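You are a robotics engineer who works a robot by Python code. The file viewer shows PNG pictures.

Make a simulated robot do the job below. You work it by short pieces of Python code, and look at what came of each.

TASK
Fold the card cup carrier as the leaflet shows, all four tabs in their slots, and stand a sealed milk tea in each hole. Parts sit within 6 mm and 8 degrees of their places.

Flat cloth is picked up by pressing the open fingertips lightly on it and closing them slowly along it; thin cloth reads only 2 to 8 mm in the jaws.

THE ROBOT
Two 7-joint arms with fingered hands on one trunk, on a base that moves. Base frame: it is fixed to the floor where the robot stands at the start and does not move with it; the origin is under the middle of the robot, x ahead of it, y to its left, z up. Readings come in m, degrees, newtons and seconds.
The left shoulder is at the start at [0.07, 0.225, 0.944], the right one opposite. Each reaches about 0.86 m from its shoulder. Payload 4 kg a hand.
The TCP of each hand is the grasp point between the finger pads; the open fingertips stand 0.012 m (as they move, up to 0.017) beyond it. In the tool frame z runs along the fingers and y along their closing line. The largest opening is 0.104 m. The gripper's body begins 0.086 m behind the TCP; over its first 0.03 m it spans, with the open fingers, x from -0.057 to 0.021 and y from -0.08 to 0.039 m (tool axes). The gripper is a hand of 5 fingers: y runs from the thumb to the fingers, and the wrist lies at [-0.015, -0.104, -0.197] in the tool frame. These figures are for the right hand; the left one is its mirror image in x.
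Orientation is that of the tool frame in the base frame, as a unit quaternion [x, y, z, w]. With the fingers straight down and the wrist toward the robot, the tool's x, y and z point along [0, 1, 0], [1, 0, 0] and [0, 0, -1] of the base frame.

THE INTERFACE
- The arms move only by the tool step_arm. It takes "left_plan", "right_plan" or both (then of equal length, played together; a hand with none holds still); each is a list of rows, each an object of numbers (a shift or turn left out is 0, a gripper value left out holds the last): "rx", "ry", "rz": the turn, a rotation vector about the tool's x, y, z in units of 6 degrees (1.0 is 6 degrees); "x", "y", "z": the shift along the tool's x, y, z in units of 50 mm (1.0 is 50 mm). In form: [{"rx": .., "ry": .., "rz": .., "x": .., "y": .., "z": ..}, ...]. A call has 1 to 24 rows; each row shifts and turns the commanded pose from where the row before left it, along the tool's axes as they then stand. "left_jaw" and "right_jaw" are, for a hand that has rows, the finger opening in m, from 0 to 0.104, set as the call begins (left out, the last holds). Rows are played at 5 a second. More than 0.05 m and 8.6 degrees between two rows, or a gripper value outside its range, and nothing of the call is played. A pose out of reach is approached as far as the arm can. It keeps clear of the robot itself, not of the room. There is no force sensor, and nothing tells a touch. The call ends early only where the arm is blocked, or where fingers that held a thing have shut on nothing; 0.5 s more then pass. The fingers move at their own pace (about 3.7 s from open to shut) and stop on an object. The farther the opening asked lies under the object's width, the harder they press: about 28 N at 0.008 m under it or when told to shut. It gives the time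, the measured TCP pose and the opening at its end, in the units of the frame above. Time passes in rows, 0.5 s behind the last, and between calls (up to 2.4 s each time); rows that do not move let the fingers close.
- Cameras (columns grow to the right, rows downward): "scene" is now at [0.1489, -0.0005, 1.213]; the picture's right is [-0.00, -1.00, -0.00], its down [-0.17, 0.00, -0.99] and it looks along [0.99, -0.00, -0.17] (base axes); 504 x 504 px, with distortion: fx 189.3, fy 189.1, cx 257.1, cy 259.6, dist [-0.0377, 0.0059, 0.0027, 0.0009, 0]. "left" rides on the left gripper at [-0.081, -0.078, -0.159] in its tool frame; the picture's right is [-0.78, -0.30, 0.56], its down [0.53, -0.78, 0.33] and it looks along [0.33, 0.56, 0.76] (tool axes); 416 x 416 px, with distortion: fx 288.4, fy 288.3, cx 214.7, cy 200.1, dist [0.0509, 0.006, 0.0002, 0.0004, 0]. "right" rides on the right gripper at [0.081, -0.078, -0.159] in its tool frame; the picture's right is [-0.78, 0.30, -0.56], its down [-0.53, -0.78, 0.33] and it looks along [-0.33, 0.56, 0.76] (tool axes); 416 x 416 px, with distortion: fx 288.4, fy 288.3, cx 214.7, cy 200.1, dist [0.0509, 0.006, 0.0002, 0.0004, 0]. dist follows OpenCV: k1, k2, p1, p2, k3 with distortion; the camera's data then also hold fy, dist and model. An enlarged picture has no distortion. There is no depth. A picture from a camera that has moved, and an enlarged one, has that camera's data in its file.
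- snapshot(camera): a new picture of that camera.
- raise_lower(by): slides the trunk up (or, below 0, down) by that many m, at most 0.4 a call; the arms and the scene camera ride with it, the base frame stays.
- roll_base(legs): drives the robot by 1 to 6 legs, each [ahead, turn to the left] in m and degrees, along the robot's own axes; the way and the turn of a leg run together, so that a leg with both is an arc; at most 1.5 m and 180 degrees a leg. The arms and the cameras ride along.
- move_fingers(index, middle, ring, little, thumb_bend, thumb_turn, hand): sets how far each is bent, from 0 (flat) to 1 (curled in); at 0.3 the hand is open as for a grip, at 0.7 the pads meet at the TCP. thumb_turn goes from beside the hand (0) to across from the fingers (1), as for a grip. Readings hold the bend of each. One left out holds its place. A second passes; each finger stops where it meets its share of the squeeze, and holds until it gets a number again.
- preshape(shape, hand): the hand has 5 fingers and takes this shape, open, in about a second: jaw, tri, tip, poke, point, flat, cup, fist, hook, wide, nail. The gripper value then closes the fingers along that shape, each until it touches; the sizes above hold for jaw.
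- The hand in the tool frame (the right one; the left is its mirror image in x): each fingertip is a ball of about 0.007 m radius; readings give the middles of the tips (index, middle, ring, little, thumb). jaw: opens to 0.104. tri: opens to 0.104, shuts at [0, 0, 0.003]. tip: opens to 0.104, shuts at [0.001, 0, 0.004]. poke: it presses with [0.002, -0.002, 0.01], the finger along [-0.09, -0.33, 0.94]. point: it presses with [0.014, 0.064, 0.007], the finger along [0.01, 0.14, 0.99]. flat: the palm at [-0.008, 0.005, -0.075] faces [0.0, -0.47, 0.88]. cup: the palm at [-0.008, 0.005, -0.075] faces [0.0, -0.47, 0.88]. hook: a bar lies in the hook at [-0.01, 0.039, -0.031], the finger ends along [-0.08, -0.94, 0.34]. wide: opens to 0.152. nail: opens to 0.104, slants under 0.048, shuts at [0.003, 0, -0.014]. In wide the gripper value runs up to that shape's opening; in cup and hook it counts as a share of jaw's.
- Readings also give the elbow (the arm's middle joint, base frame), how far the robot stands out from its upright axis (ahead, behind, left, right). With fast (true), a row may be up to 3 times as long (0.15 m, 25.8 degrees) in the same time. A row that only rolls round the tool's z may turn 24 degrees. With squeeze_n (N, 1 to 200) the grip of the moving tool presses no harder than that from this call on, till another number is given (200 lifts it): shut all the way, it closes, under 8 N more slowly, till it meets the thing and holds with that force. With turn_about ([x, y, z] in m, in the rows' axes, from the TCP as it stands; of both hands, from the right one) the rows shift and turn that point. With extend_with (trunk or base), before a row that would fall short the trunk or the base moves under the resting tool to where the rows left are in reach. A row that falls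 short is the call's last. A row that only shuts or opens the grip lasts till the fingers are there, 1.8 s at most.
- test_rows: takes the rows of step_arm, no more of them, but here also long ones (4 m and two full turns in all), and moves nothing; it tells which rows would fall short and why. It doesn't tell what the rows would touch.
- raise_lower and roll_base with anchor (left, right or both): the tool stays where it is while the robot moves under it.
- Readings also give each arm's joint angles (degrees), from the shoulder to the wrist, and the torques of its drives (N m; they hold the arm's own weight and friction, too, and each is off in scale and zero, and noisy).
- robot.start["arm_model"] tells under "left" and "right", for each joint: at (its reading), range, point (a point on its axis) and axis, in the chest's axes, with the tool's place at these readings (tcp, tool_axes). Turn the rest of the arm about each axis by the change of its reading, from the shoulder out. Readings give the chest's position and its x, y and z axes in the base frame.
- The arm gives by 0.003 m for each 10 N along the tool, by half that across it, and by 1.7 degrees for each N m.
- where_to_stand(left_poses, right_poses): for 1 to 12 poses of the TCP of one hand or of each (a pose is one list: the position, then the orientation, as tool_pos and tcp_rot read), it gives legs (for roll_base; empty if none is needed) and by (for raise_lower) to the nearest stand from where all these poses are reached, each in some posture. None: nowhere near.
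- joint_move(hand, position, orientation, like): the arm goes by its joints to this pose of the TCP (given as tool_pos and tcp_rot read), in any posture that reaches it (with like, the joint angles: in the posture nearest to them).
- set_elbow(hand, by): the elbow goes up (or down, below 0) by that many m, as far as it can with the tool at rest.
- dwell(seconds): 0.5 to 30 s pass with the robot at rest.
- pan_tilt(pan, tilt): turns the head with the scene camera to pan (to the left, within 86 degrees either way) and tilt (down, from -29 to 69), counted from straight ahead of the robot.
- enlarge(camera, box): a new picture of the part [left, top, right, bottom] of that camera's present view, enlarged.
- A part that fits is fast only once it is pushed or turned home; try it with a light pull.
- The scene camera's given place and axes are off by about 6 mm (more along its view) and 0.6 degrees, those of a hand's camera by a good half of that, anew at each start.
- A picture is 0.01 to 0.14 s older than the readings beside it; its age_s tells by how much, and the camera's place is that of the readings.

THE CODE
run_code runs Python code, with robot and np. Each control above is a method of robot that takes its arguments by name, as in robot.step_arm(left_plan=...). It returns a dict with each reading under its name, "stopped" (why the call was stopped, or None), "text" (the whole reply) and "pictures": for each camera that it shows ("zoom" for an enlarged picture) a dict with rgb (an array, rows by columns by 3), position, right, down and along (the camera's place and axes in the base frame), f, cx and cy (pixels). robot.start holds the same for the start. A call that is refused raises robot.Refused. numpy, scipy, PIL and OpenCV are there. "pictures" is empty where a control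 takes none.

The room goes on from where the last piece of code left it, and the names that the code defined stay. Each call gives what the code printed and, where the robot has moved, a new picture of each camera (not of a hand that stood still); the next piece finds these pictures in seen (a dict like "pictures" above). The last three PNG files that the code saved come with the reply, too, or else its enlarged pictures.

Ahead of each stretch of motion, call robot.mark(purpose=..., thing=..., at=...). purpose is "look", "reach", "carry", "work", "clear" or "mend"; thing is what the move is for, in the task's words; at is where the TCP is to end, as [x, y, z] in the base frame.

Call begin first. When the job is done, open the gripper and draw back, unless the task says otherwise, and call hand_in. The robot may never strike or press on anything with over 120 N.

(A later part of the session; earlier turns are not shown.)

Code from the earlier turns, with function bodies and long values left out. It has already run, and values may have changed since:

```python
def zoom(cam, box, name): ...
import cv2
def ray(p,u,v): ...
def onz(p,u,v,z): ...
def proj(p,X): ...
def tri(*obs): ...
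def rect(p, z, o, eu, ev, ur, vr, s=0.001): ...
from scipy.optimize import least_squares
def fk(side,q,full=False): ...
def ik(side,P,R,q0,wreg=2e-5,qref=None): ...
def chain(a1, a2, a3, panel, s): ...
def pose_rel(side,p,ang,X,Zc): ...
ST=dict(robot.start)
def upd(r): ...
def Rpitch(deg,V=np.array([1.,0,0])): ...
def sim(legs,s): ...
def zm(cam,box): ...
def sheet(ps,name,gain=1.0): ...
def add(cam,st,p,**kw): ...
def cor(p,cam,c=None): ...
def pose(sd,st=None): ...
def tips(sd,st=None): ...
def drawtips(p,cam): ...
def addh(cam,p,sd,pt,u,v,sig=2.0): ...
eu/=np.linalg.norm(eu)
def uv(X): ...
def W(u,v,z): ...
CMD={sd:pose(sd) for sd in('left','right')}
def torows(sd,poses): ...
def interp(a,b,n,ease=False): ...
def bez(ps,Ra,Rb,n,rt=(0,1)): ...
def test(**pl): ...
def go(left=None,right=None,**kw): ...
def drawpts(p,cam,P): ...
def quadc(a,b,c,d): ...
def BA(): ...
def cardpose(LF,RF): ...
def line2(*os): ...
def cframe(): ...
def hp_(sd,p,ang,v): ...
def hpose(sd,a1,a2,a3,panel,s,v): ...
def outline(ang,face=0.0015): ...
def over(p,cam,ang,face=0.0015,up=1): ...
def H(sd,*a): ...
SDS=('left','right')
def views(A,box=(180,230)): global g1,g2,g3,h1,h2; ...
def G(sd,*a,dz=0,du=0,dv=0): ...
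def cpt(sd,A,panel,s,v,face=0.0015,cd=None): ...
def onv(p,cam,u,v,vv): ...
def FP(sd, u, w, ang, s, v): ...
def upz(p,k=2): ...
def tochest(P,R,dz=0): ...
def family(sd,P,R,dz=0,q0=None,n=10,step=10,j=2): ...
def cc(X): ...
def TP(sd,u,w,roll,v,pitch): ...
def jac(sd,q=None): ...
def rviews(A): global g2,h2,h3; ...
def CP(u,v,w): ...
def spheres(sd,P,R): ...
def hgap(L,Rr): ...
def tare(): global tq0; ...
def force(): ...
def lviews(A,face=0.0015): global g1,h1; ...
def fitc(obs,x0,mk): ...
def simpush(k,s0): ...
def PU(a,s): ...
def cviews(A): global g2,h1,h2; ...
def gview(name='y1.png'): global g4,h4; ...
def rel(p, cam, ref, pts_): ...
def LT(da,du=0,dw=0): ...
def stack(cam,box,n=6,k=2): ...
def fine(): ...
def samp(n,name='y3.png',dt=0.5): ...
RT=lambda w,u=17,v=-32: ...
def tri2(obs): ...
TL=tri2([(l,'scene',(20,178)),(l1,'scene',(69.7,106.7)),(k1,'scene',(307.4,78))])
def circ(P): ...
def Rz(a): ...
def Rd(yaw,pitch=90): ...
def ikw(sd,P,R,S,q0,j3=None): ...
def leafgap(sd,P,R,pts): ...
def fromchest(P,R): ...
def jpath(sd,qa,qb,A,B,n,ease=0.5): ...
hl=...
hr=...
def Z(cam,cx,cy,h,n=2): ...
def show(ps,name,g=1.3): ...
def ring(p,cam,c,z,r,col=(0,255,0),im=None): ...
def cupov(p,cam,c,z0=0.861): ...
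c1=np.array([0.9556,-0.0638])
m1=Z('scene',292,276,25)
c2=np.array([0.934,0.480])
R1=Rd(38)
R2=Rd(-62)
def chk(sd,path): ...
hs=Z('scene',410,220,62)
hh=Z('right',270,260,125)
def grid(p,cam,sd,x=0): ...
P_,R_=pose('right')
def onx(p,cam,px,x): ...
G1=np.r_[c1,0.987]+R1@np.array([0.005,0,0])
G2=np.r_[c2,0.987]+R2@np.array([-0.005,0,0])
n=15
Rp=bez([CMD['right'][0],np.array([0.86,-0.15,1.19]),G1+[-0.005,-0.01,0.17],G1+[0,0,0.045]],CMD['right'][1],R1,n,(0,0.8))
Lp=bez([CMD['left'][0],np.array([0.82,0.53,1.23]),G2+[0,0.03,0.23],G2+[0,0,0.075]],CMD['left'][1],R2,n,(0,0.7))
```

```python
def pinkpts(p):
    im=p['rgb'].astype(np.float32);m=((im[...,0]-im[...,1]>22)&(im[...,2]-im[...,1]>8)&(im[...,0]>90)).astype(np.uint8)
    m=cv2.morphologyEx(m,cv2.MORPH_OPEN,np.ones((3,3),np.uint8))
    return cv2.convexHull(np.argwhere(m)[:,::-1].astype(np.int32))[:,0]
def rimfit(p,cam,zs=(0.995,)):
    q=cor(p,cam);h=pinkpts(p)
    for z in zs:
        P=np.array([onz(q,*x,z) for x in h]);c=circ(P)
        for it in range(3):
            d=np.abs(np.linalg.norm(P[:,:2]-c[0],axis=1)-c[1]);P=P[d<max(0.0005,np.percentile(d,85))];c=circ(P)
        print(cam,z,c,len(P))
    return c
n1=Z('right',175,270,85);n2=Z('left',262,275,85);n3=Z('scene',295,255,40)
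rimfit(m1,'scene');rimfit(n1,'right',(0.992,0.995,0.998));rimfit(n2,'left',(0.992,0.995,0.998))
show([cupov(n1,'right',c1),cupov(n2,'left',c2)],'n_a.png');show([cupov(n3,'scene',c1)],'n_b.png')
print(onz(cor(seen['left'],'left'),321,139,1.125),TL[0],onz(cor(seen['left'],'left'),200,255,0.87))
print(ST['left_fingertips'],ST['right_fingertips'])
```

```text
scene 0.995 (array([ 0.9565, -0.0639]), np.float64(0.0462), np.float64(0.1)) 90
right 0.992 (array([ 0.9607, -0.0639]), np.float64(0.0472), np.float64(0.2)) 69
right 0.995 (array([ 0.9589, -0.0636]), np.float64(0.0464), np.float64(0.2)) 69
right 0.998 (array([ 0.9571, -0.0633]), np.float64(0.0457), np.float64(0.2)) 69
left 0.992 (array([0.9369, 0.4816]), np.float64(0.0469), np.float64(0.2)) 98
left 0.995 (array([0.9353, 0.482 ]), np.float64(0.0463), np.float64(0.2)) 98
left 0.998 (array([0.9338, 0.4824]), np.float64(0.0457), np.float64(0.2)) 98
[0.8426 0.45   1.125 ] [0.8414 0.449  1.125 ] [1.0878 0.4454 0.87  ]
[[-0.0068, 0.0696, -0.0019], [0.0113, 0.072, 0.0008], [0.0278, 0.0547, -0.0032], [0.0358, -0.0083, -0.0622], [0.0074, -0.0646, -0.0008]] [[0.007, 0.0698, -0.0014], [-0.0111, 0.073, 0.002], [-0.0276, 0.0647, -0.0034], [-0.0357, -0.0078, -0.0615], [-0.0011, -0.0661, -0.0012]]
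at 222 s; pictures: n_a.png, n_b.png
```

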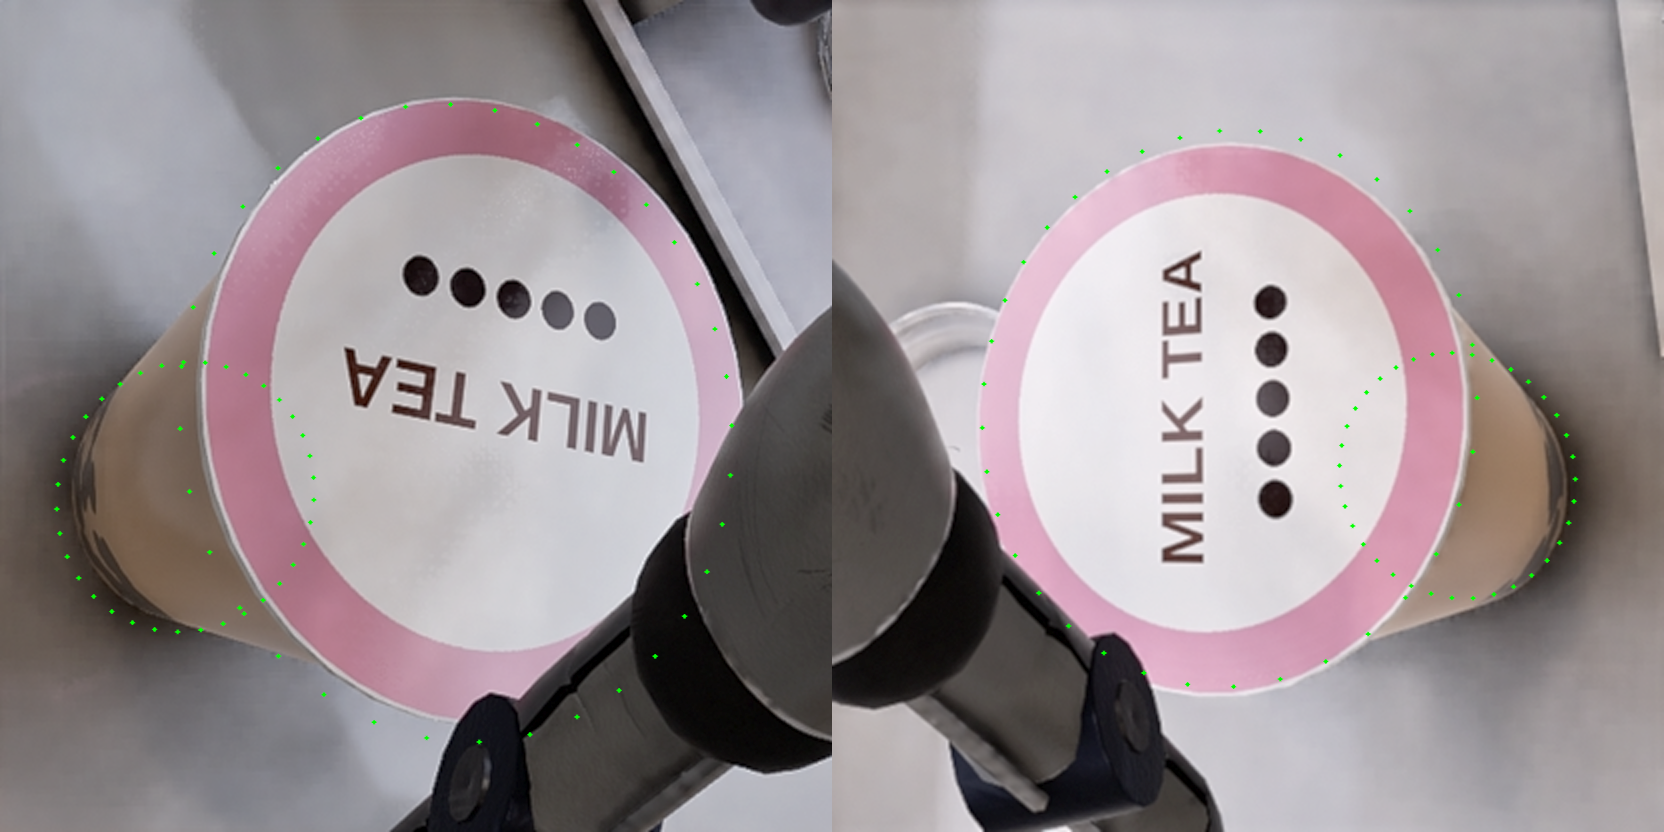

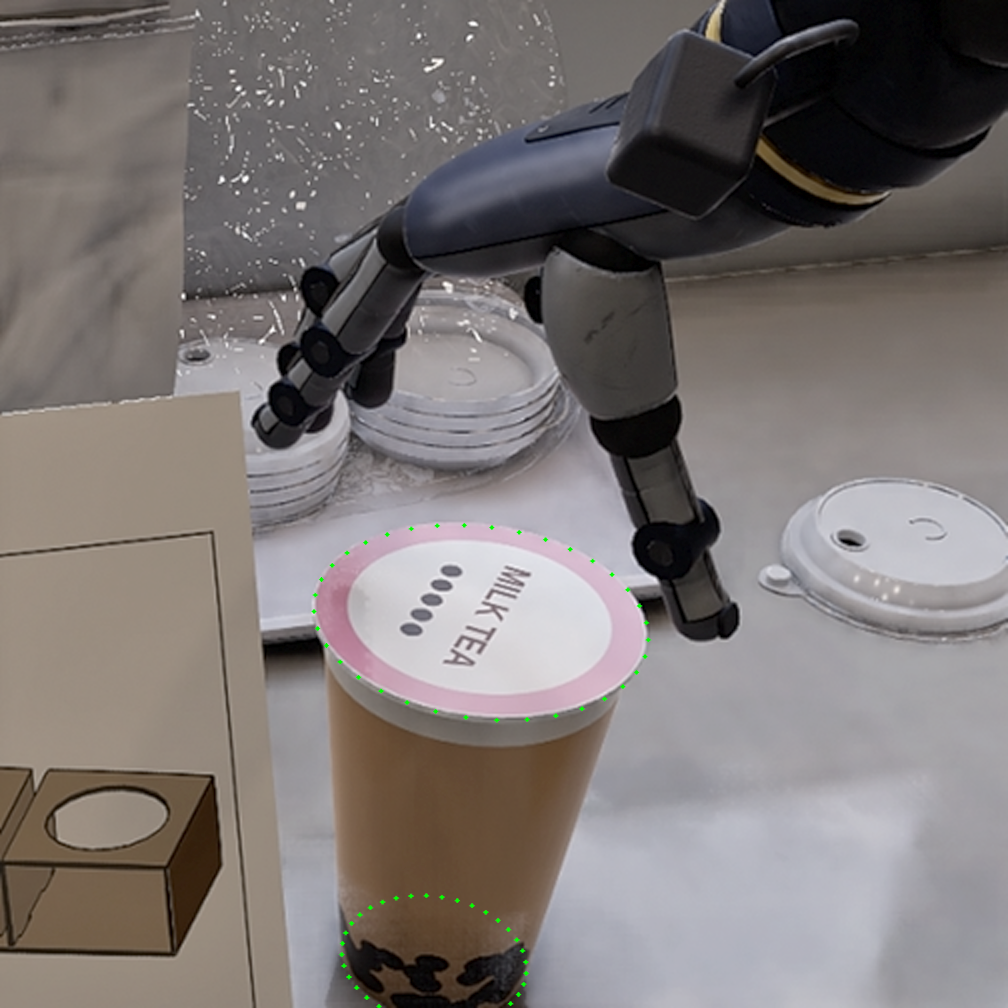

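```python
c1=np.array([0.9583,-0.0636]);c2=np.array([0.9352,0.482])
G1=np.r_[c1,0.987]+R1@np.array([0.006,0,0])-np.array([0.0008,-0.001,-0.0005]);G2=np.r_[c2,0.9865]+R2@np.array([-0.008,0,0])
robot.mark(purpose='reach',thing='the two sealed milk teas',at=G1.tolist())
r=go(left=interp(CMD['left'],(G2,R2),6,True),right=interp(CMD['right'],(G1,R1),6,True))
def cupin(sd,zt=None):
    p=Z(sd,208,235,150,1);q=cor(p,sd);P,R=pose(sd);h=pinkpts(p)
    D=np.array([ray(q,*x)[1] for x in h]);o=np.array(q['position'])
    def f(x,D):
        n=np.array([x[3],x[4],1.]);X=o+D*(((x[:3]-o)@n)/(D@n))[:,None];return np.r_[(np.linalg.norm(X-x[:3],axis=1)-0.0463)*1000,x[3:]*2]
    s=least_squares(f,np.r_[P+[0,0,0.008],0,0],args=(D,),loss='cauchy',f_scale=0.3,x_scale=[.001,.001,.001,.01,.01])
    print(sd,'rim',s.x[:3].round(4),'in tool mm',(R.T@(s.x[:3]-P)*1000).round(1),'tilt xy deg',np.degrees(s.x[3:]).round(1),'res',np.median(np.abs(s.fun)).round(2),len(h));return p,s.x
for sd in SDS: cupin(sd);print(ST[sd+'_fingertips'])
r=upd(robot.move_fingers(index=0.55,middle=0.55,ring=0.55,thumb_bend=0.55,hand='right'));print(r['stopped'],ST['right_bend'],ST['right_fingertips'],ST['right_finger_gap'],[l for l in r['text'].split('\n') if l.split(':')[0] not in robot.start])
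p,x=cupin('right');show([p,Z('scene',295,260,40)],'n_c.png',1.5)
```

```text
left at [-0.9614  0.139   0.9865] err mm [-0.3 -0.2  0. ] deg [ 0.  -0.1 -0. ] gap 0.1198 q [62.2, 54.4, -38.8, 68.1, 92.7, -85.3, -49.9] tq [13.52, 4.99, 7.26, 4.14, 0.45, 0.34, 0.06]
right at [-0.4239  0.1251  0.9891] err mm [ 0.7 -0.5  1.6] deg [ 0.1 -0.1 -0. ] gap 0.1212 q [80.7, 31.1, -70.9, 69.7, 82.7, -63.9, -8.9] tq [18.79, -0.33, 6.96, 1.45, 0.12, 0.83, -0.03]
t 223.3 chest [0.2888, 0.1463, 1.1741] ["left joints allow a turn about the tool's z of: [50.0, -210.0]", "right joints allow a turn about the tool's z of: [140.0, -50.0]"]
left rim [0.9344 0.4821 0.9944] in tool mm [ 7.4 -0.1 -7.9] tilt xy deg [ 0.2 -0.7] res 0.08 47
[[-0.0068, 0.0696, -0.0019], [0.0113, 0.072, 0.0008], [0.0288, 0.0711, -0.0041], [0.0358, -0.0083, -0.0622], [0.0074, -0.0646, -0.0008]]
right rim [ 0.9594 -0.0632  0.9953] in tool mm [-7.3  1.8 -6.2] tilt xy deg [-0.  -0.2] res 0.1 58
[[0.007, 0.0698, -0.0014], [-0.0111, 0.073, 0.002], [-0.0288, 0.0702, -0.0038], [-0.0357, -0.0078, -0.0615], [-0.0011, -0.0661, -0.0012]]
None [0.35, 0.36, 0.39, 0.96, 0.38, 0.95] [[0.0075, 0.0519, 0.0051], [-0.0124, 0.0501, 0.0072], [-0.0287, 0.0469, 0.0024], [-0.0357, -0.0078, -0.0615], [0.0083, -0.0442, 0.004]] 0.0812 []
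right rim [ 0.9659 -0.0631  0.99  ] in tool mm [-11.8   6.9  -2.3] tilt xy deg [-0.7 -1.5] res 0.05 41
at 225 s; pictures: scene, right, left, n_c.png
```

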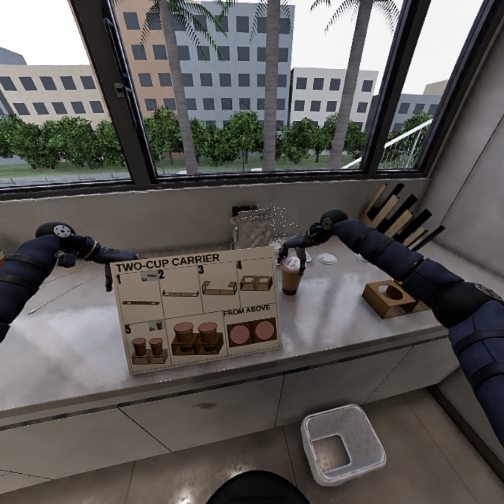

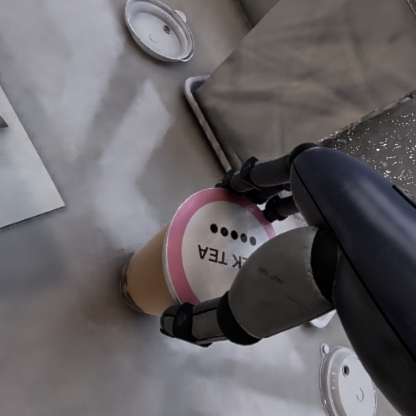

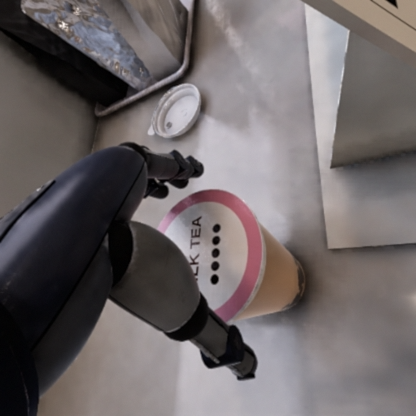

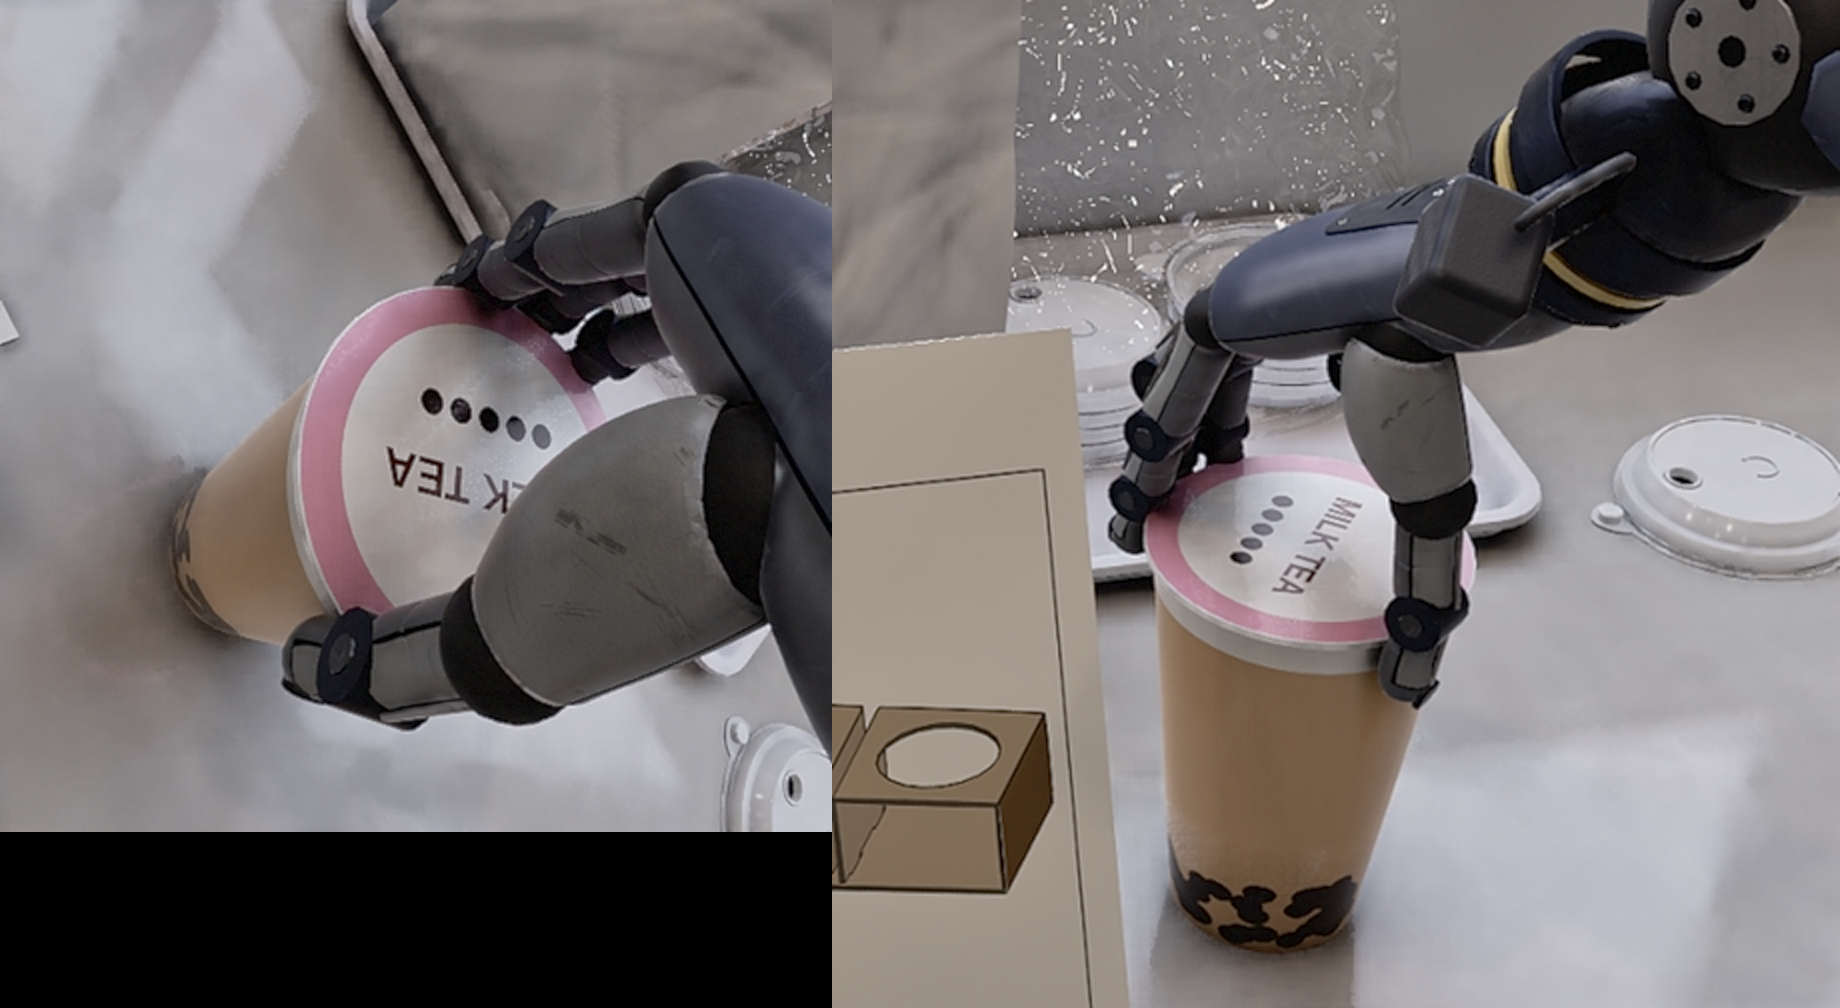

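```python
pR0=p
r=upd(robot.move_fingers(index=0.55,middle=0.55,ring=0.55,thumb_bend=0.55,hand='left'))
for sd in SDS: print(sd,ST[sd+'_bend'],ST[sd+'_fingertips'],ST[sd+'_finger_gap'])
pL0,x=cupin('left');tare()
robot.mark(purpose='carry',thing='the two sealed milk teas',at=[float(hr[0][0]),float(hr[0][1]),0.99])
r=go(left=[(G2+[0,0,d],R2) for d in (0.002,0.007,0.014)],right=[(G1+[0,0,d],R1) for d in (0.003,0.008,0.015)])
force()
for sd in SDS: print(sd,ST[sd+'_bend'],ST[sd+'_fingertips'],ST[sd+'_finger_gap'])
pL1,x=cupin('left');pR1,x=cupin('right')
show([pL0,pL1],'n_d.png',1.5);show([pR1,cupov(Z('scene',295,260,40),'scene',c1,0.875)],'n_e.png',1.5)
```

```text
left [0.33, 0.37, 0.4, 0.96, 0.39, 0.95] [[-0.0071, 0.0548, 0.0038], [0.0122, 0.0488, 0.0063], [0.0299, 0.0462, 0.0033], [0.0358, -0.0083, -0.0622], [-0.0081, -0.0458, 0.0044]] 0.0857
right [0.34, 0.36, 0.39, 0.96, 0.38, 0.95] [[0.0075, 0.0519, 0.0051], [-0.0124, 0.0501, 0.0072], [-0.0287, 0.0469, 0.0024], [-0.0357, -0.0078, -0.0615], [0.0083, -0.0442, 0.004]] 0.0817
left rim [0.9338 0.4789 0.994 ] in tool mm [ 6.4  1.4 -6.4] tilt xy deg [ 0.2 -1.4] res 0.08 44
left at [-0.9602  0.1392  1.0013] err mm [ 0.9 -0.   0.8] deg [ 0.1 -0.2 -0.1] gap 0.0859 q [63.8, 54.5, -38.5, 68.3, 92.7, -86.9, -48.9] tq [16.41, 5.19, 9.02, 4.9, 0.83, 0.64, 0.18]
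right at [-0.4242  0.1266  1.0034] err mm [0.4 1.1 0.9] deg [ 0.2  0.2 -0. ] gap 0.0816 q [82.0, 30.9, -70.2, 69.5, 83.2, -65.6, -8.7] tq [22.48, 0.48, 9.11, 2.26, 0.29, 1.21, 0.04]
t 227.6 chest [0.2906, 0.1452, 1.1746] ["left joints allow a turn about the tool's z of: [50.0, -210.0]", "right joints allow a turn about the tool's z of: [140.0, -50.0]"]
left F [-0.2 -0.1 -7. ] tcp [-851.9  211.4  138.8] [[-0.0081, 0.0543, 0.0042], [0.0115, 0.0492, 0.0065]] [-0.0068, -0.0472, 0.0036]
right F [ 1.3  0.2 -5.4] tcp [-316.   195.9  140.9] [[0.0075, 0.0519, 0.0051], [-0.0124, 0.0501, 0.0072]] [0.0083, -0.0442, 0.004]
left [0.33, 0.38, 0.42, 0.96, 0.39, 0.95] [[-0.0081, 0.0543, 0.0042], [0.0115, 0.0492, 0.0065], [0.03, 0.0423, 0.0033], [0.0358, -0.0083, -0.0622], [-0.0068, -0.0472, 0.0036]] 0.0859
right [0.35, 0.36, 0.39, 0.96, 0.38, 0.95] [[0.0075, 0.0519, 0.0051], [-0.0124, 0.0501, 0.0072], [-0.0286, 0.0475, 0.0029], [-0.0357, -0.0078, -0.0615], [0.0083, -0.0442, 0.004]] 0.0816
left rim [0.9326 0.4792 1.0072] in tool mm [ 4.7  0.4 -5.9] tilt xy deg [-2.3 -4.4] res 0.07 41
right rim [ 0.968  -0.0641  1.0025] in tool mm [-12.8   6.7   0.9] tilt xy deg [-1.9 -1.1] res 0.1 50
at 228 s; pictures: scene, right, left, n_d.png, n_e.png
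```

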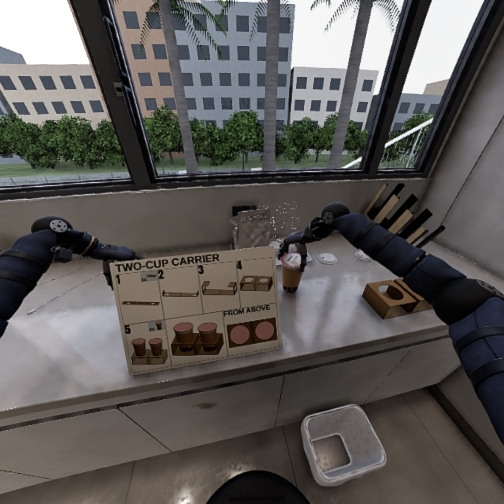

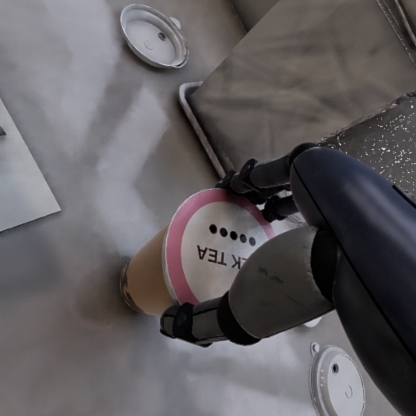

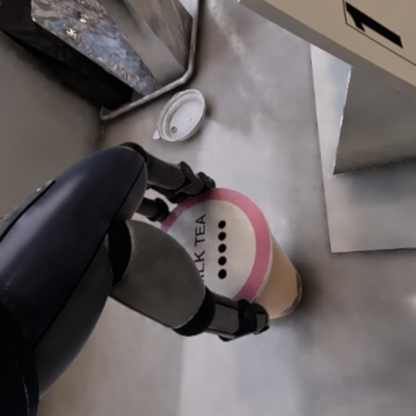

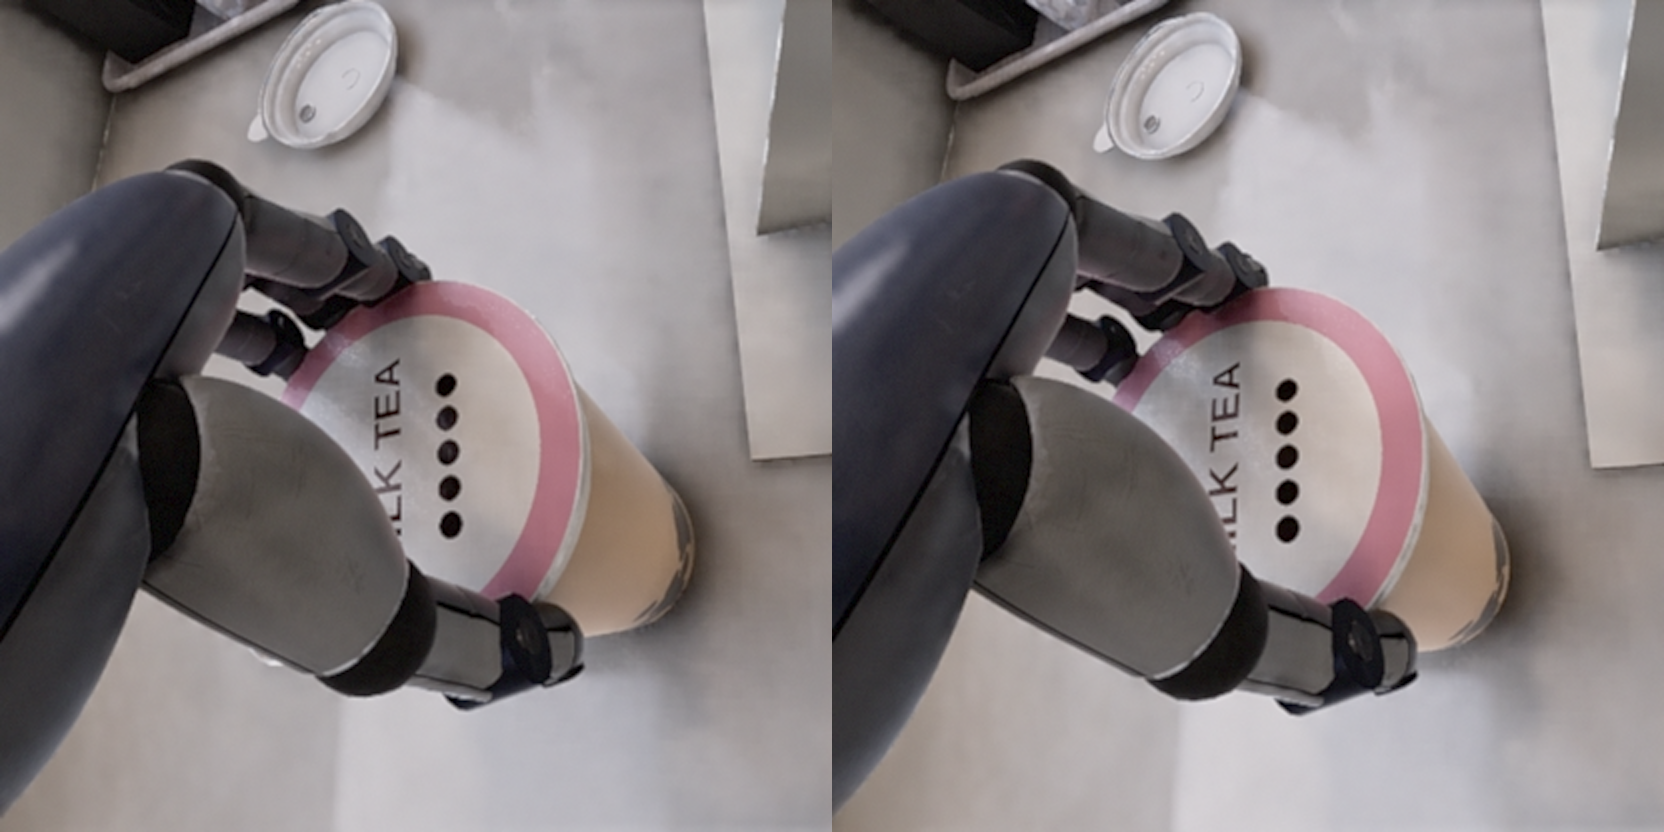

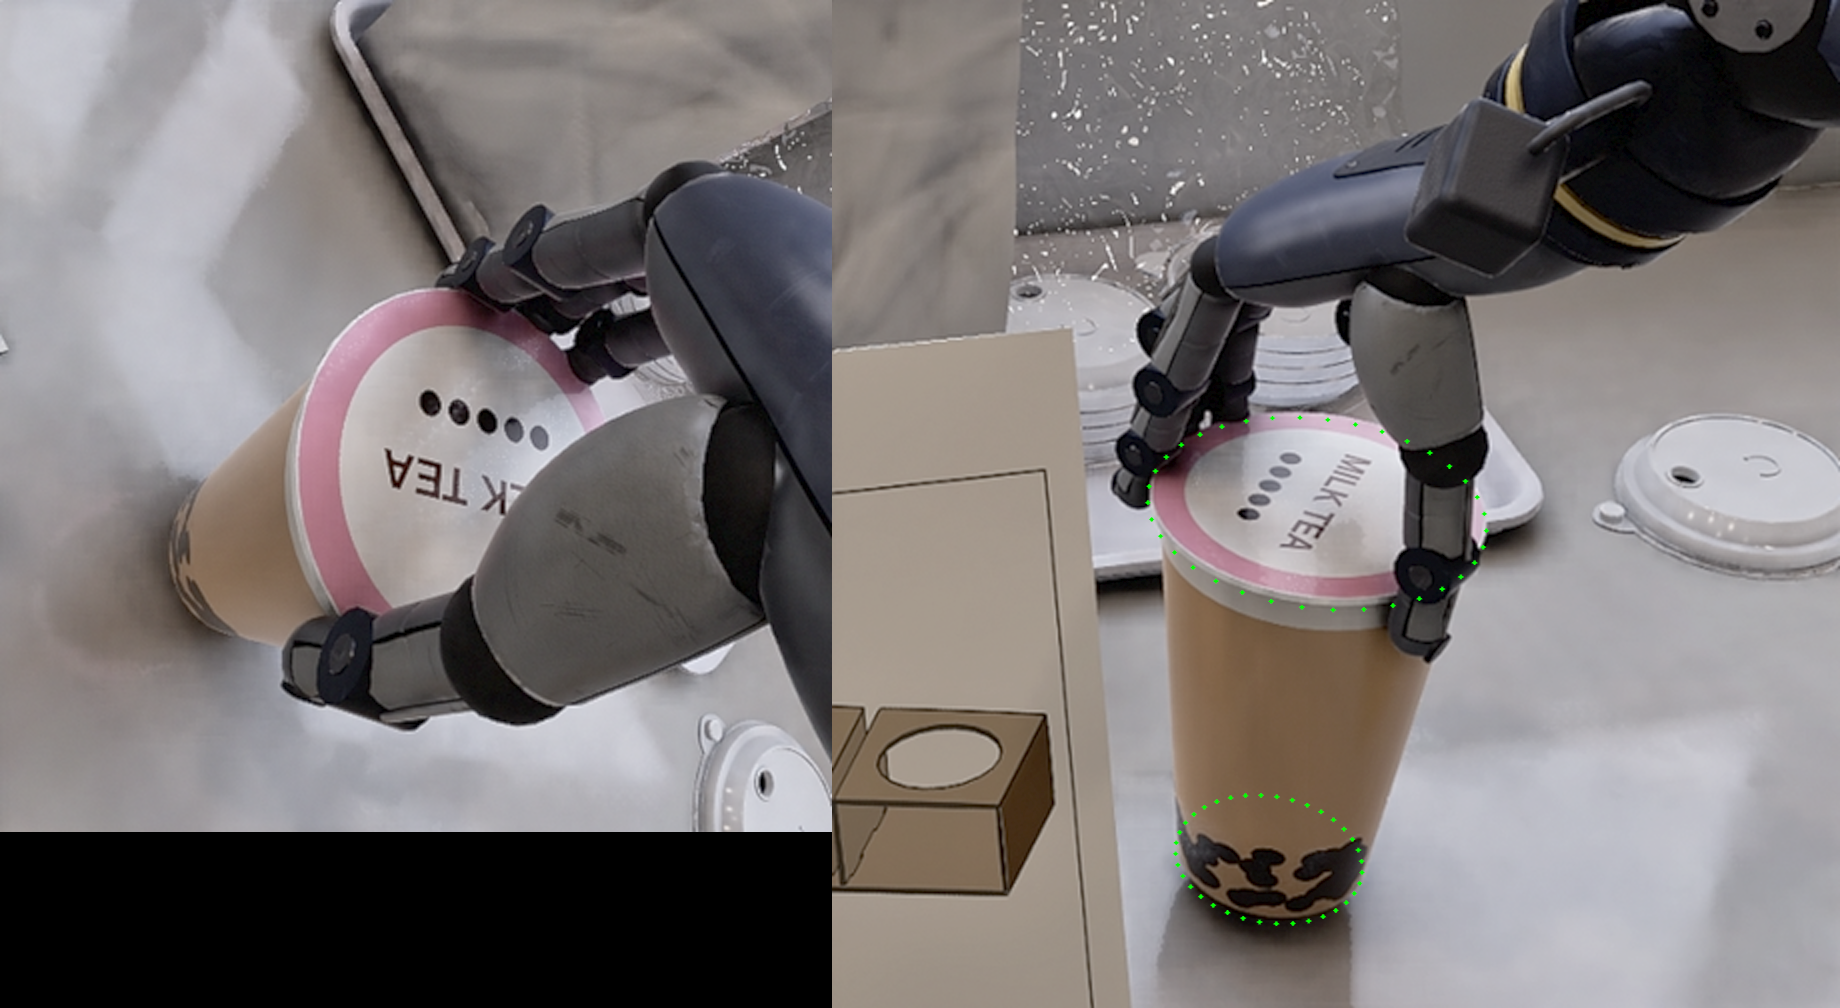

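```python
r=upd(robot.snapshot(camera='left'))
pL2,x=cupin('left');pR2,x=cupin('right')
def shift(a,b,cx,cy,h=45):
    A=a['rgb'][cy-h:cy+h,cx-h:cx+h].mean(2).astype(np.float32);B=b['rgb'][cy-h-30:cy+h+30,cx-h-30:cx+h+30].mean(2).astype(np.float32)
    m=cv2.matchTemplate(B,A,cv2.TM_CCOEFF_NORMED);y,x=np.unravel_index(m.argmax(),m.shape);return int(x-30),int(y-30),round(float(m.max()),2)
print(shift(pL0,pL1,440,430),shift(pL1,pL2,440,430),shift(pL1,pL2,655,590,30),shift(pR1,pR2,450,430))
for sd in SDS: print(sd,ST[sd+'_bend'],ST[sd+'_fingertips'],ST[sd+'_finger_gap'],ST['clock'])
show([pL1,pL2],'n_f.png',1.5)
```

```text
left rim [0.933  0.4789 1.0063] in tool mm [ 5.   0.8 -5. ] tilt xy deg [-2.7 -4.1] res 0.07 46
right rim [ 0.9674 -0.0642  1.0031] in tool mm [-12.4   6.1   0.3] tilt xy deg [-1.3 -1.6] res 0.07 49
(7, 4, 0.95) (0, 0, 1.0) (0, 0, 1.0) (0, 0, 1.0)
left [0.33, 0.38, 0.42, 0.96, 0.39, 0.95] [[-0.0081, 0.0543, 0.0042], [0.0115, 0.0492, 0.0065], [0.03, 0.0423, 0.0033], [0.0358, -0.0083, -0.0622], [-0.0068, -0.0472, 0.0036]] 0.0859 227.6
right [0.35, 0.36, 0.39, 0.96, 0.38, 0.95] [[0.0075, 0.0519, 0.0051], [-0.0124, 0.0501, 0.0072], [-0.0286, 0.0475, 0.0029], [-0.0357, -0.0078, -0.0615], [0.0083, -0.0442, 0.004]] 0.0816 227.6
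at 228 s; pictures: n_f.png
```

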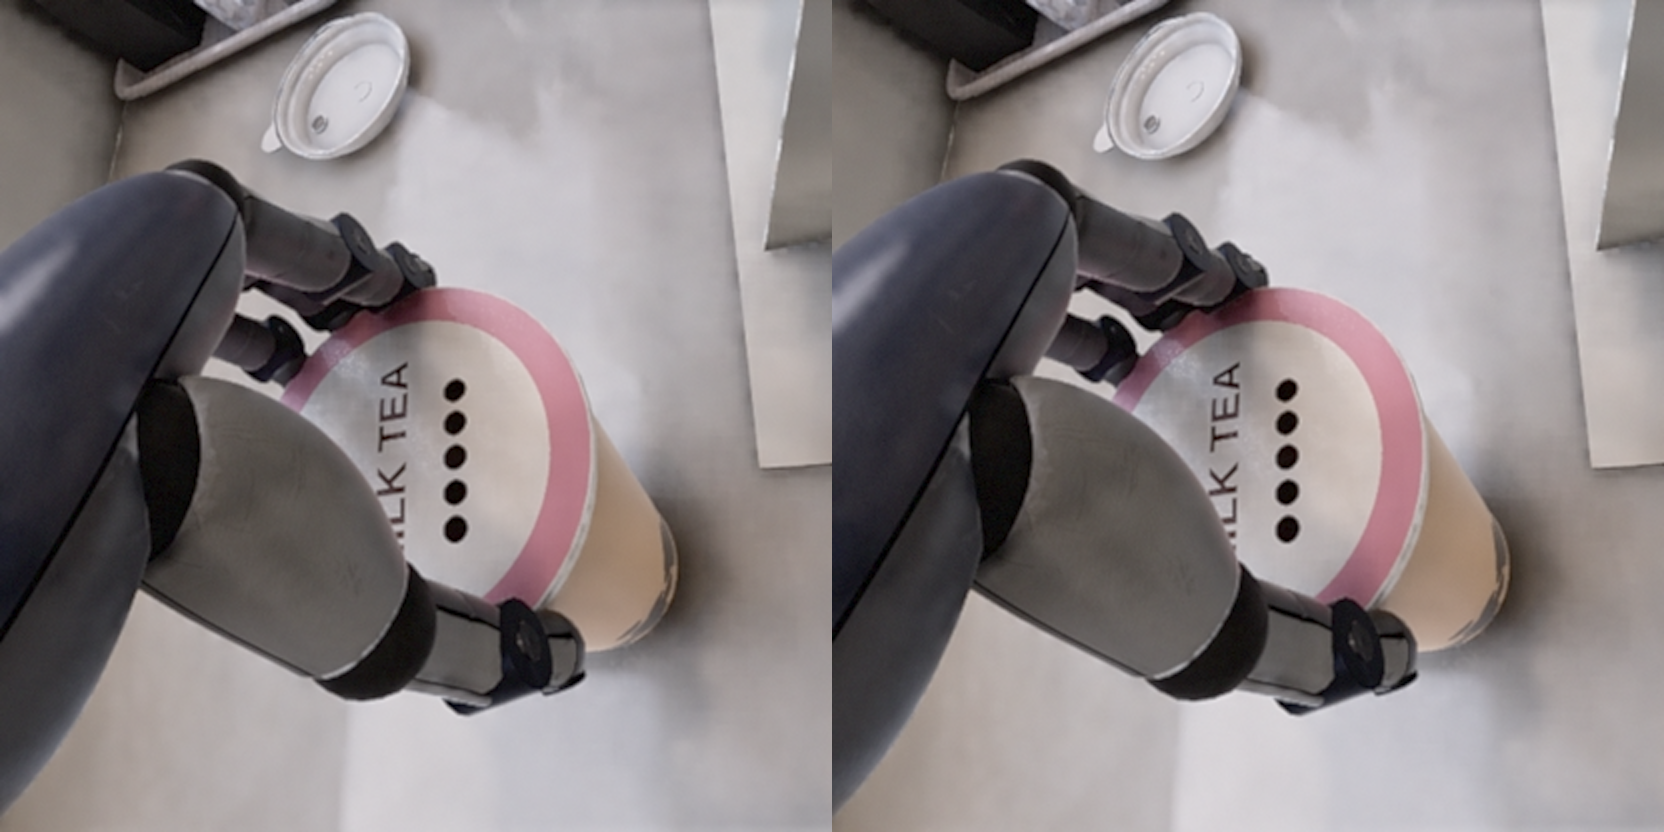

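```python
sc=Z('scene',295,260,40);cfit=rimfit(sc,'scene',(1.0095,))
P,R=pose('right');offR=R.T@(np.r_[cfit[0],1.0095]-P);print(offR.round(4))
if np.abs(offR[:2]-[-0.007,0.002]).max()>0.004: offR=np.array([-0.007,0.002,-0.0062])
R3=Rd(-28);HRc=np.array(hr[0]);HLc=np.array(hl[0])
def over_hole(H,Rm,off,zb): return np.r_[H,zb+0.134]-Rm@off
A=over_hole(HRc,R3,offR,0.937)
Pc=CMD['right'][0]
Rp=bez([Pc,Pc+[0,-0.01,0.13],A+[0.005,0.03,0.07],A],R1,R3,22,(0.1,0.9))
print([(round(p[0][1],2),round(p[0][2]-0.128,3)) for p in Rp]);chk('right',Rp+[(over_hole(HRc,R3,offR,0.864),R3)])
t=robot.test_rows(right_plan=torows('right',Rp+[(over_hole(HRc,R3,offR,0.864),R3)]))['text'];print(t[:200])
if t.startswith('every row'):
    robot.mark(purpose='carry',thing='first sealed milk tea to the right hole',at=over_hole(HRc,R3,offR,0.864).tolist())
    r=go(right=Rp)
    pL3,x=cupin('left');pR3,x=cupin('right');print(shift(pL1,pL3,440,430),shift(pR1,pR3,450,430))
    u,v=proj(cor(robot.snapshot(camera='scene')['pictures']['scene'],'scene'),np.array([np.r_[HRc,0.97]]))[0]
    sc=Z('scene',u,v,48);o=cupov(sc,'scene',HRc,0.937);o['rgb']=ring(sc,'scene',HRc,0.927,0.039,(255,0,0),o['rgb'])
    o2=cupov(pR3,'right',HRc,0.937);o2['rgb']=ring(pR3,'right',HRc,0.927,0.039,(255,0,0),o2['rgb']);o2['rgb']=ring(pR3,'right',HLc,0.927,0.039,(255,0,0),o2['rgb'])
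    show([o,o2],'p_a.png',1.5)
```

```text
scene 1.0095 (array([ 0.9612, -0.0647]), np.float64(0.0458), np.float64(0.5)) 36
[-0.009   0.0009 -0.0061]
[(np.float64(-0.06), np.float64(0.887)), (np.float64(-0.07), np.float64(0.902)), (np.float64(-0.08), np.float64(0.916)), (np.float64(-0.09), np.float64(0.93)), (np.float64(-0.11), np.float64(0.942)), (np.float64(-0.13), np.float64(0.952)), (np.float64(-0.16), np.float64(0.96)), (np.float64(-0.18), np.float64(0.967)), (np.float64(-0.21), np.float64(0.973)), (np.float64(-0.24), np.float64(0.977)), (np.float64(-0.27), np.float64(0.98)), (np.float64(-0.29), np.float64(0.982)), (np.float64(-0.32), np.float64(0.983)), (np.float64(-0.35), np.float64(0.982)), (np.float64(-0.38), np.float64(0.981)), (np.float64(-0.4), np.float64(0.978)), (np.float64(-0.43), np.float64(0.974)), (np.float64(-0.45), np.float64(0.97)), (np.float64(-0.47), np.float64(0.964)), (np.float64(-0.48), np.float64(0.956)), (np.float64(-0.5), np.float64(0.947)), (np.float64(-0.5), np.float64(0.937))]
right [(80, 0), (94, 0), (107, 0), (122, 0), (138, 5), (155, 0), (173, 0), (191, 0), (209, 0), (228, 0), (247, 0), (266, 0), (285, 0), (304, 0), (322, 0), (339, 0), (355, 0), (370, 0), (383, 0), (394, 0), (403, 0), (408, 0), (395, 0)] [ 81.  65. -72.  62.  70. -62.  20.] 0.0
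every row is in reach
right fingertips at the last pose, as now bent (base frame): [[0.907, -0.522, 0.987], [0.895, -0.539, 0.985], [0.885, -0.553, 0.988], [0.833, -0.533, 1.053], [0.821, -0.477, 0.98
right at [ 0.0148 -0.0031  1.0641] err mm [ 1.5 -0.1 -0.8] deg [ 0.3  0.  -0.1] gap 0.0816 q [89.1, 62.8, -69.4, 58.5, 69.1, -71.0, 15.9] tq [17.61, 0.36, 7.71, 2.42, -0.32, 1.27, 0.03]
t 232.5 chest [0.2911, 0.145, 1.1741] ["right joints allow a turn about the tool's z of: [80.0, -40.0]"]
left rim [0.9317 0.4786 1.0059] in tool mm [ 4.3  0.4 -5. ] tilt xy deg [-2.6 -4. ] res 0.08 43
right rim [ 0.8585 -0.5179  1.0648] in tool mm [-10.6   6.5  -0.7] tilt xy deg [-2.5 -1.9] res 0.03 42
(0, 0, 1.0) (0, 0, 0.97)
at 232 s; pictures: scene, right, p_a.png
```

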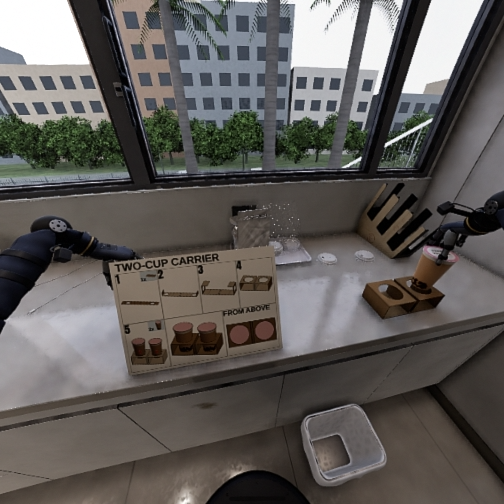

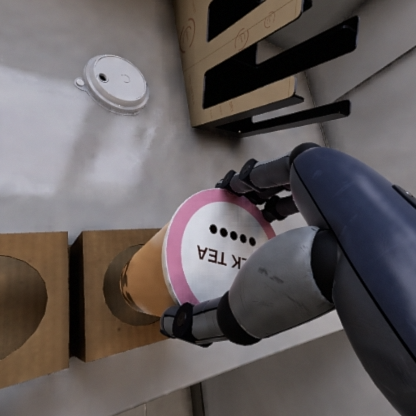

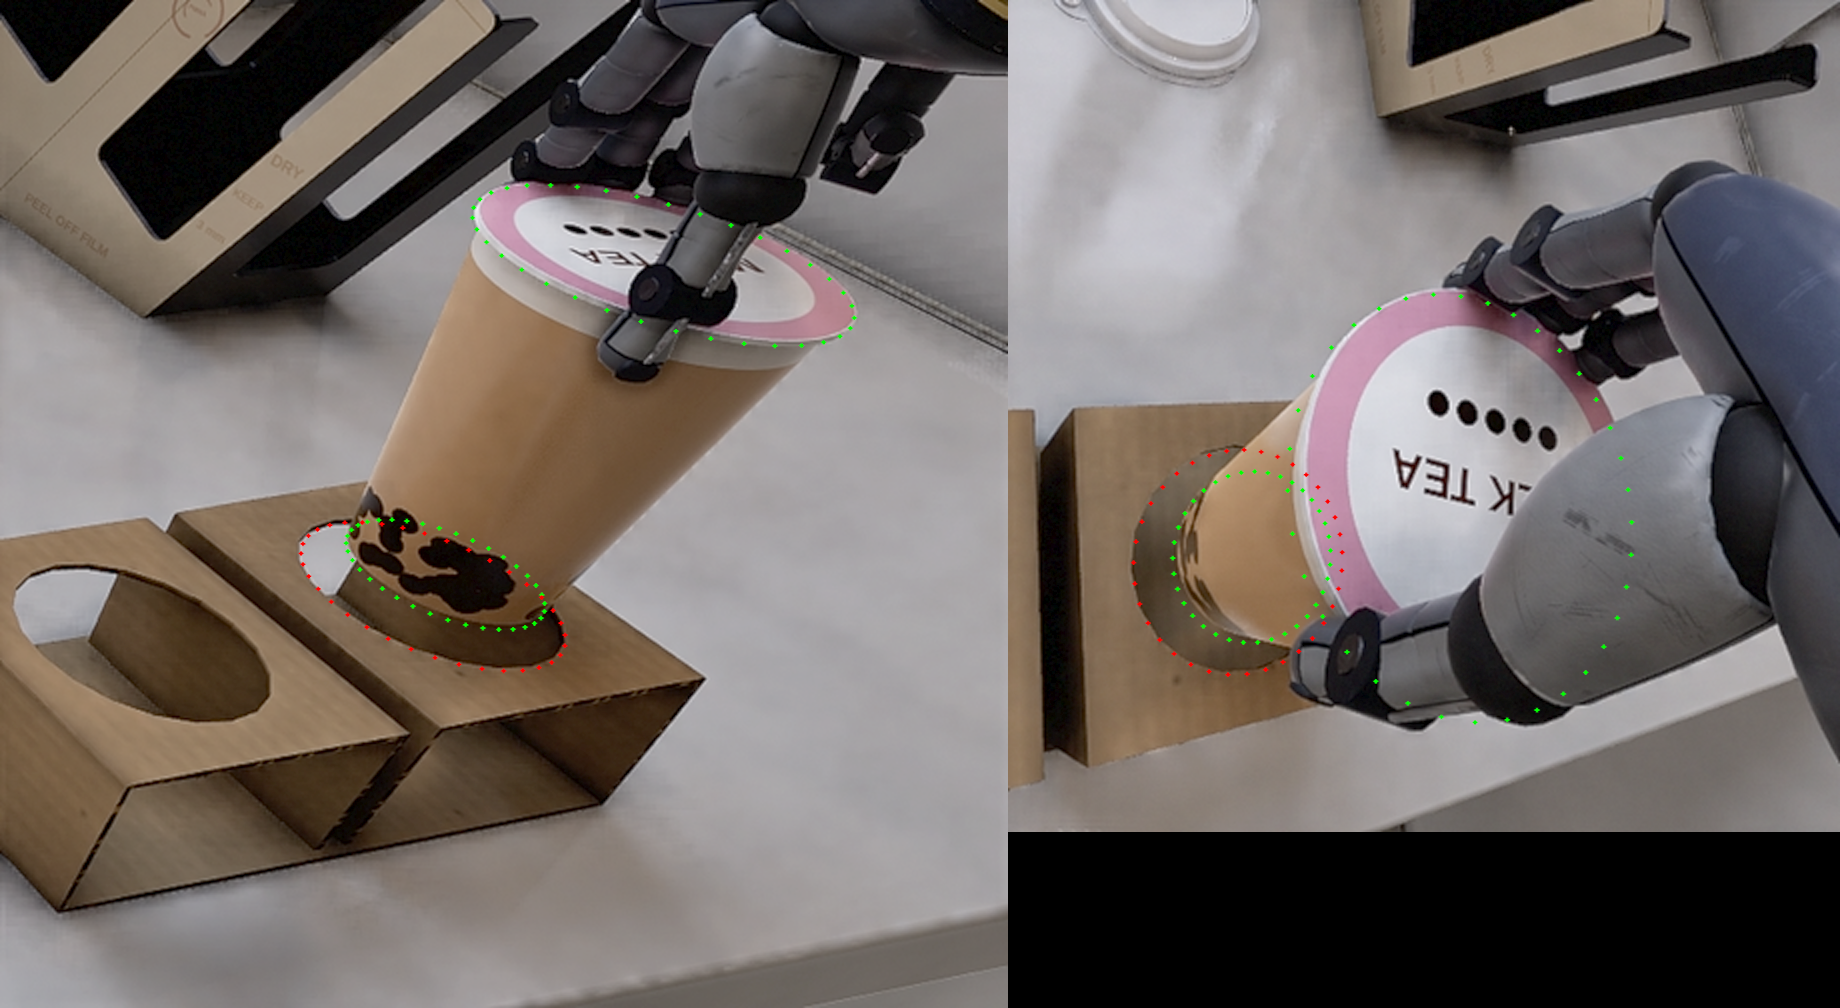

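```python
tare()
D=over_hole(HRc,R3,offR,0.8635)-0.0007*eu
Pc=CMD['right'][0]
r=go(right=[(Pc+(D-Pc)*s,R3) for s in (0.06,0.18,0.34,0.5,0.66,0.79,0.89,0.96,1.0)])
force()
pR4,x=cupin('right');print(shift(pR1,pR4,450,430))
sc=Z('scene',415,287,45);o=cupov(sc,'scene',HRc,0.864);o['rgb']=ring(sc,'scene',HLc,0.927,0.039,(255,0,0),o['rgb'])
show([o,pR4],'p_b.png',1.6)
```

```text
right at [ 0.0126 -0.004   0.9904] err mm [ 0.  -0.9 -1. ] deg [ 0.2 -0.1 -0.1] gap 0.0816 q [81.2, 65.0, -72.3, 61.5, 70.3, -61.5, 19.6] tq [16.6, 2.85, 8.45, 1.99, -0.27, 1.33, 0.04]
t 234.6 chest [0.2908, 0.1451, 1.1745] ["right joints allow a turn about the tool's z of: [80.0, -50.0]"]
left F [-0.3 -0.2  0.3] tcp [-851.8  210.6  138.6] [[-0.008, 0.0532, 0.0046], [0.0115, 0.0492, 0.0065]] [-0.0068, -0.047, 0.0035]
right F [-0.7  1.  -0.7] tcp [120.1  63.  127.9] [[0.0075, 0.0519, 0.0051], [-0.0124, 0.0501, 0.0072]] [0.0083, -0.0442, 0.004]
right rim [ 0.8594 -0.5181  0.9884] in tool mm [-11.8   9.3   2. ] tilt xy deg [-4.1 -2.9] res 0.05 40
(0, 0, 0.97)
at 235 s; pictures: scene, right, p_b.png
```

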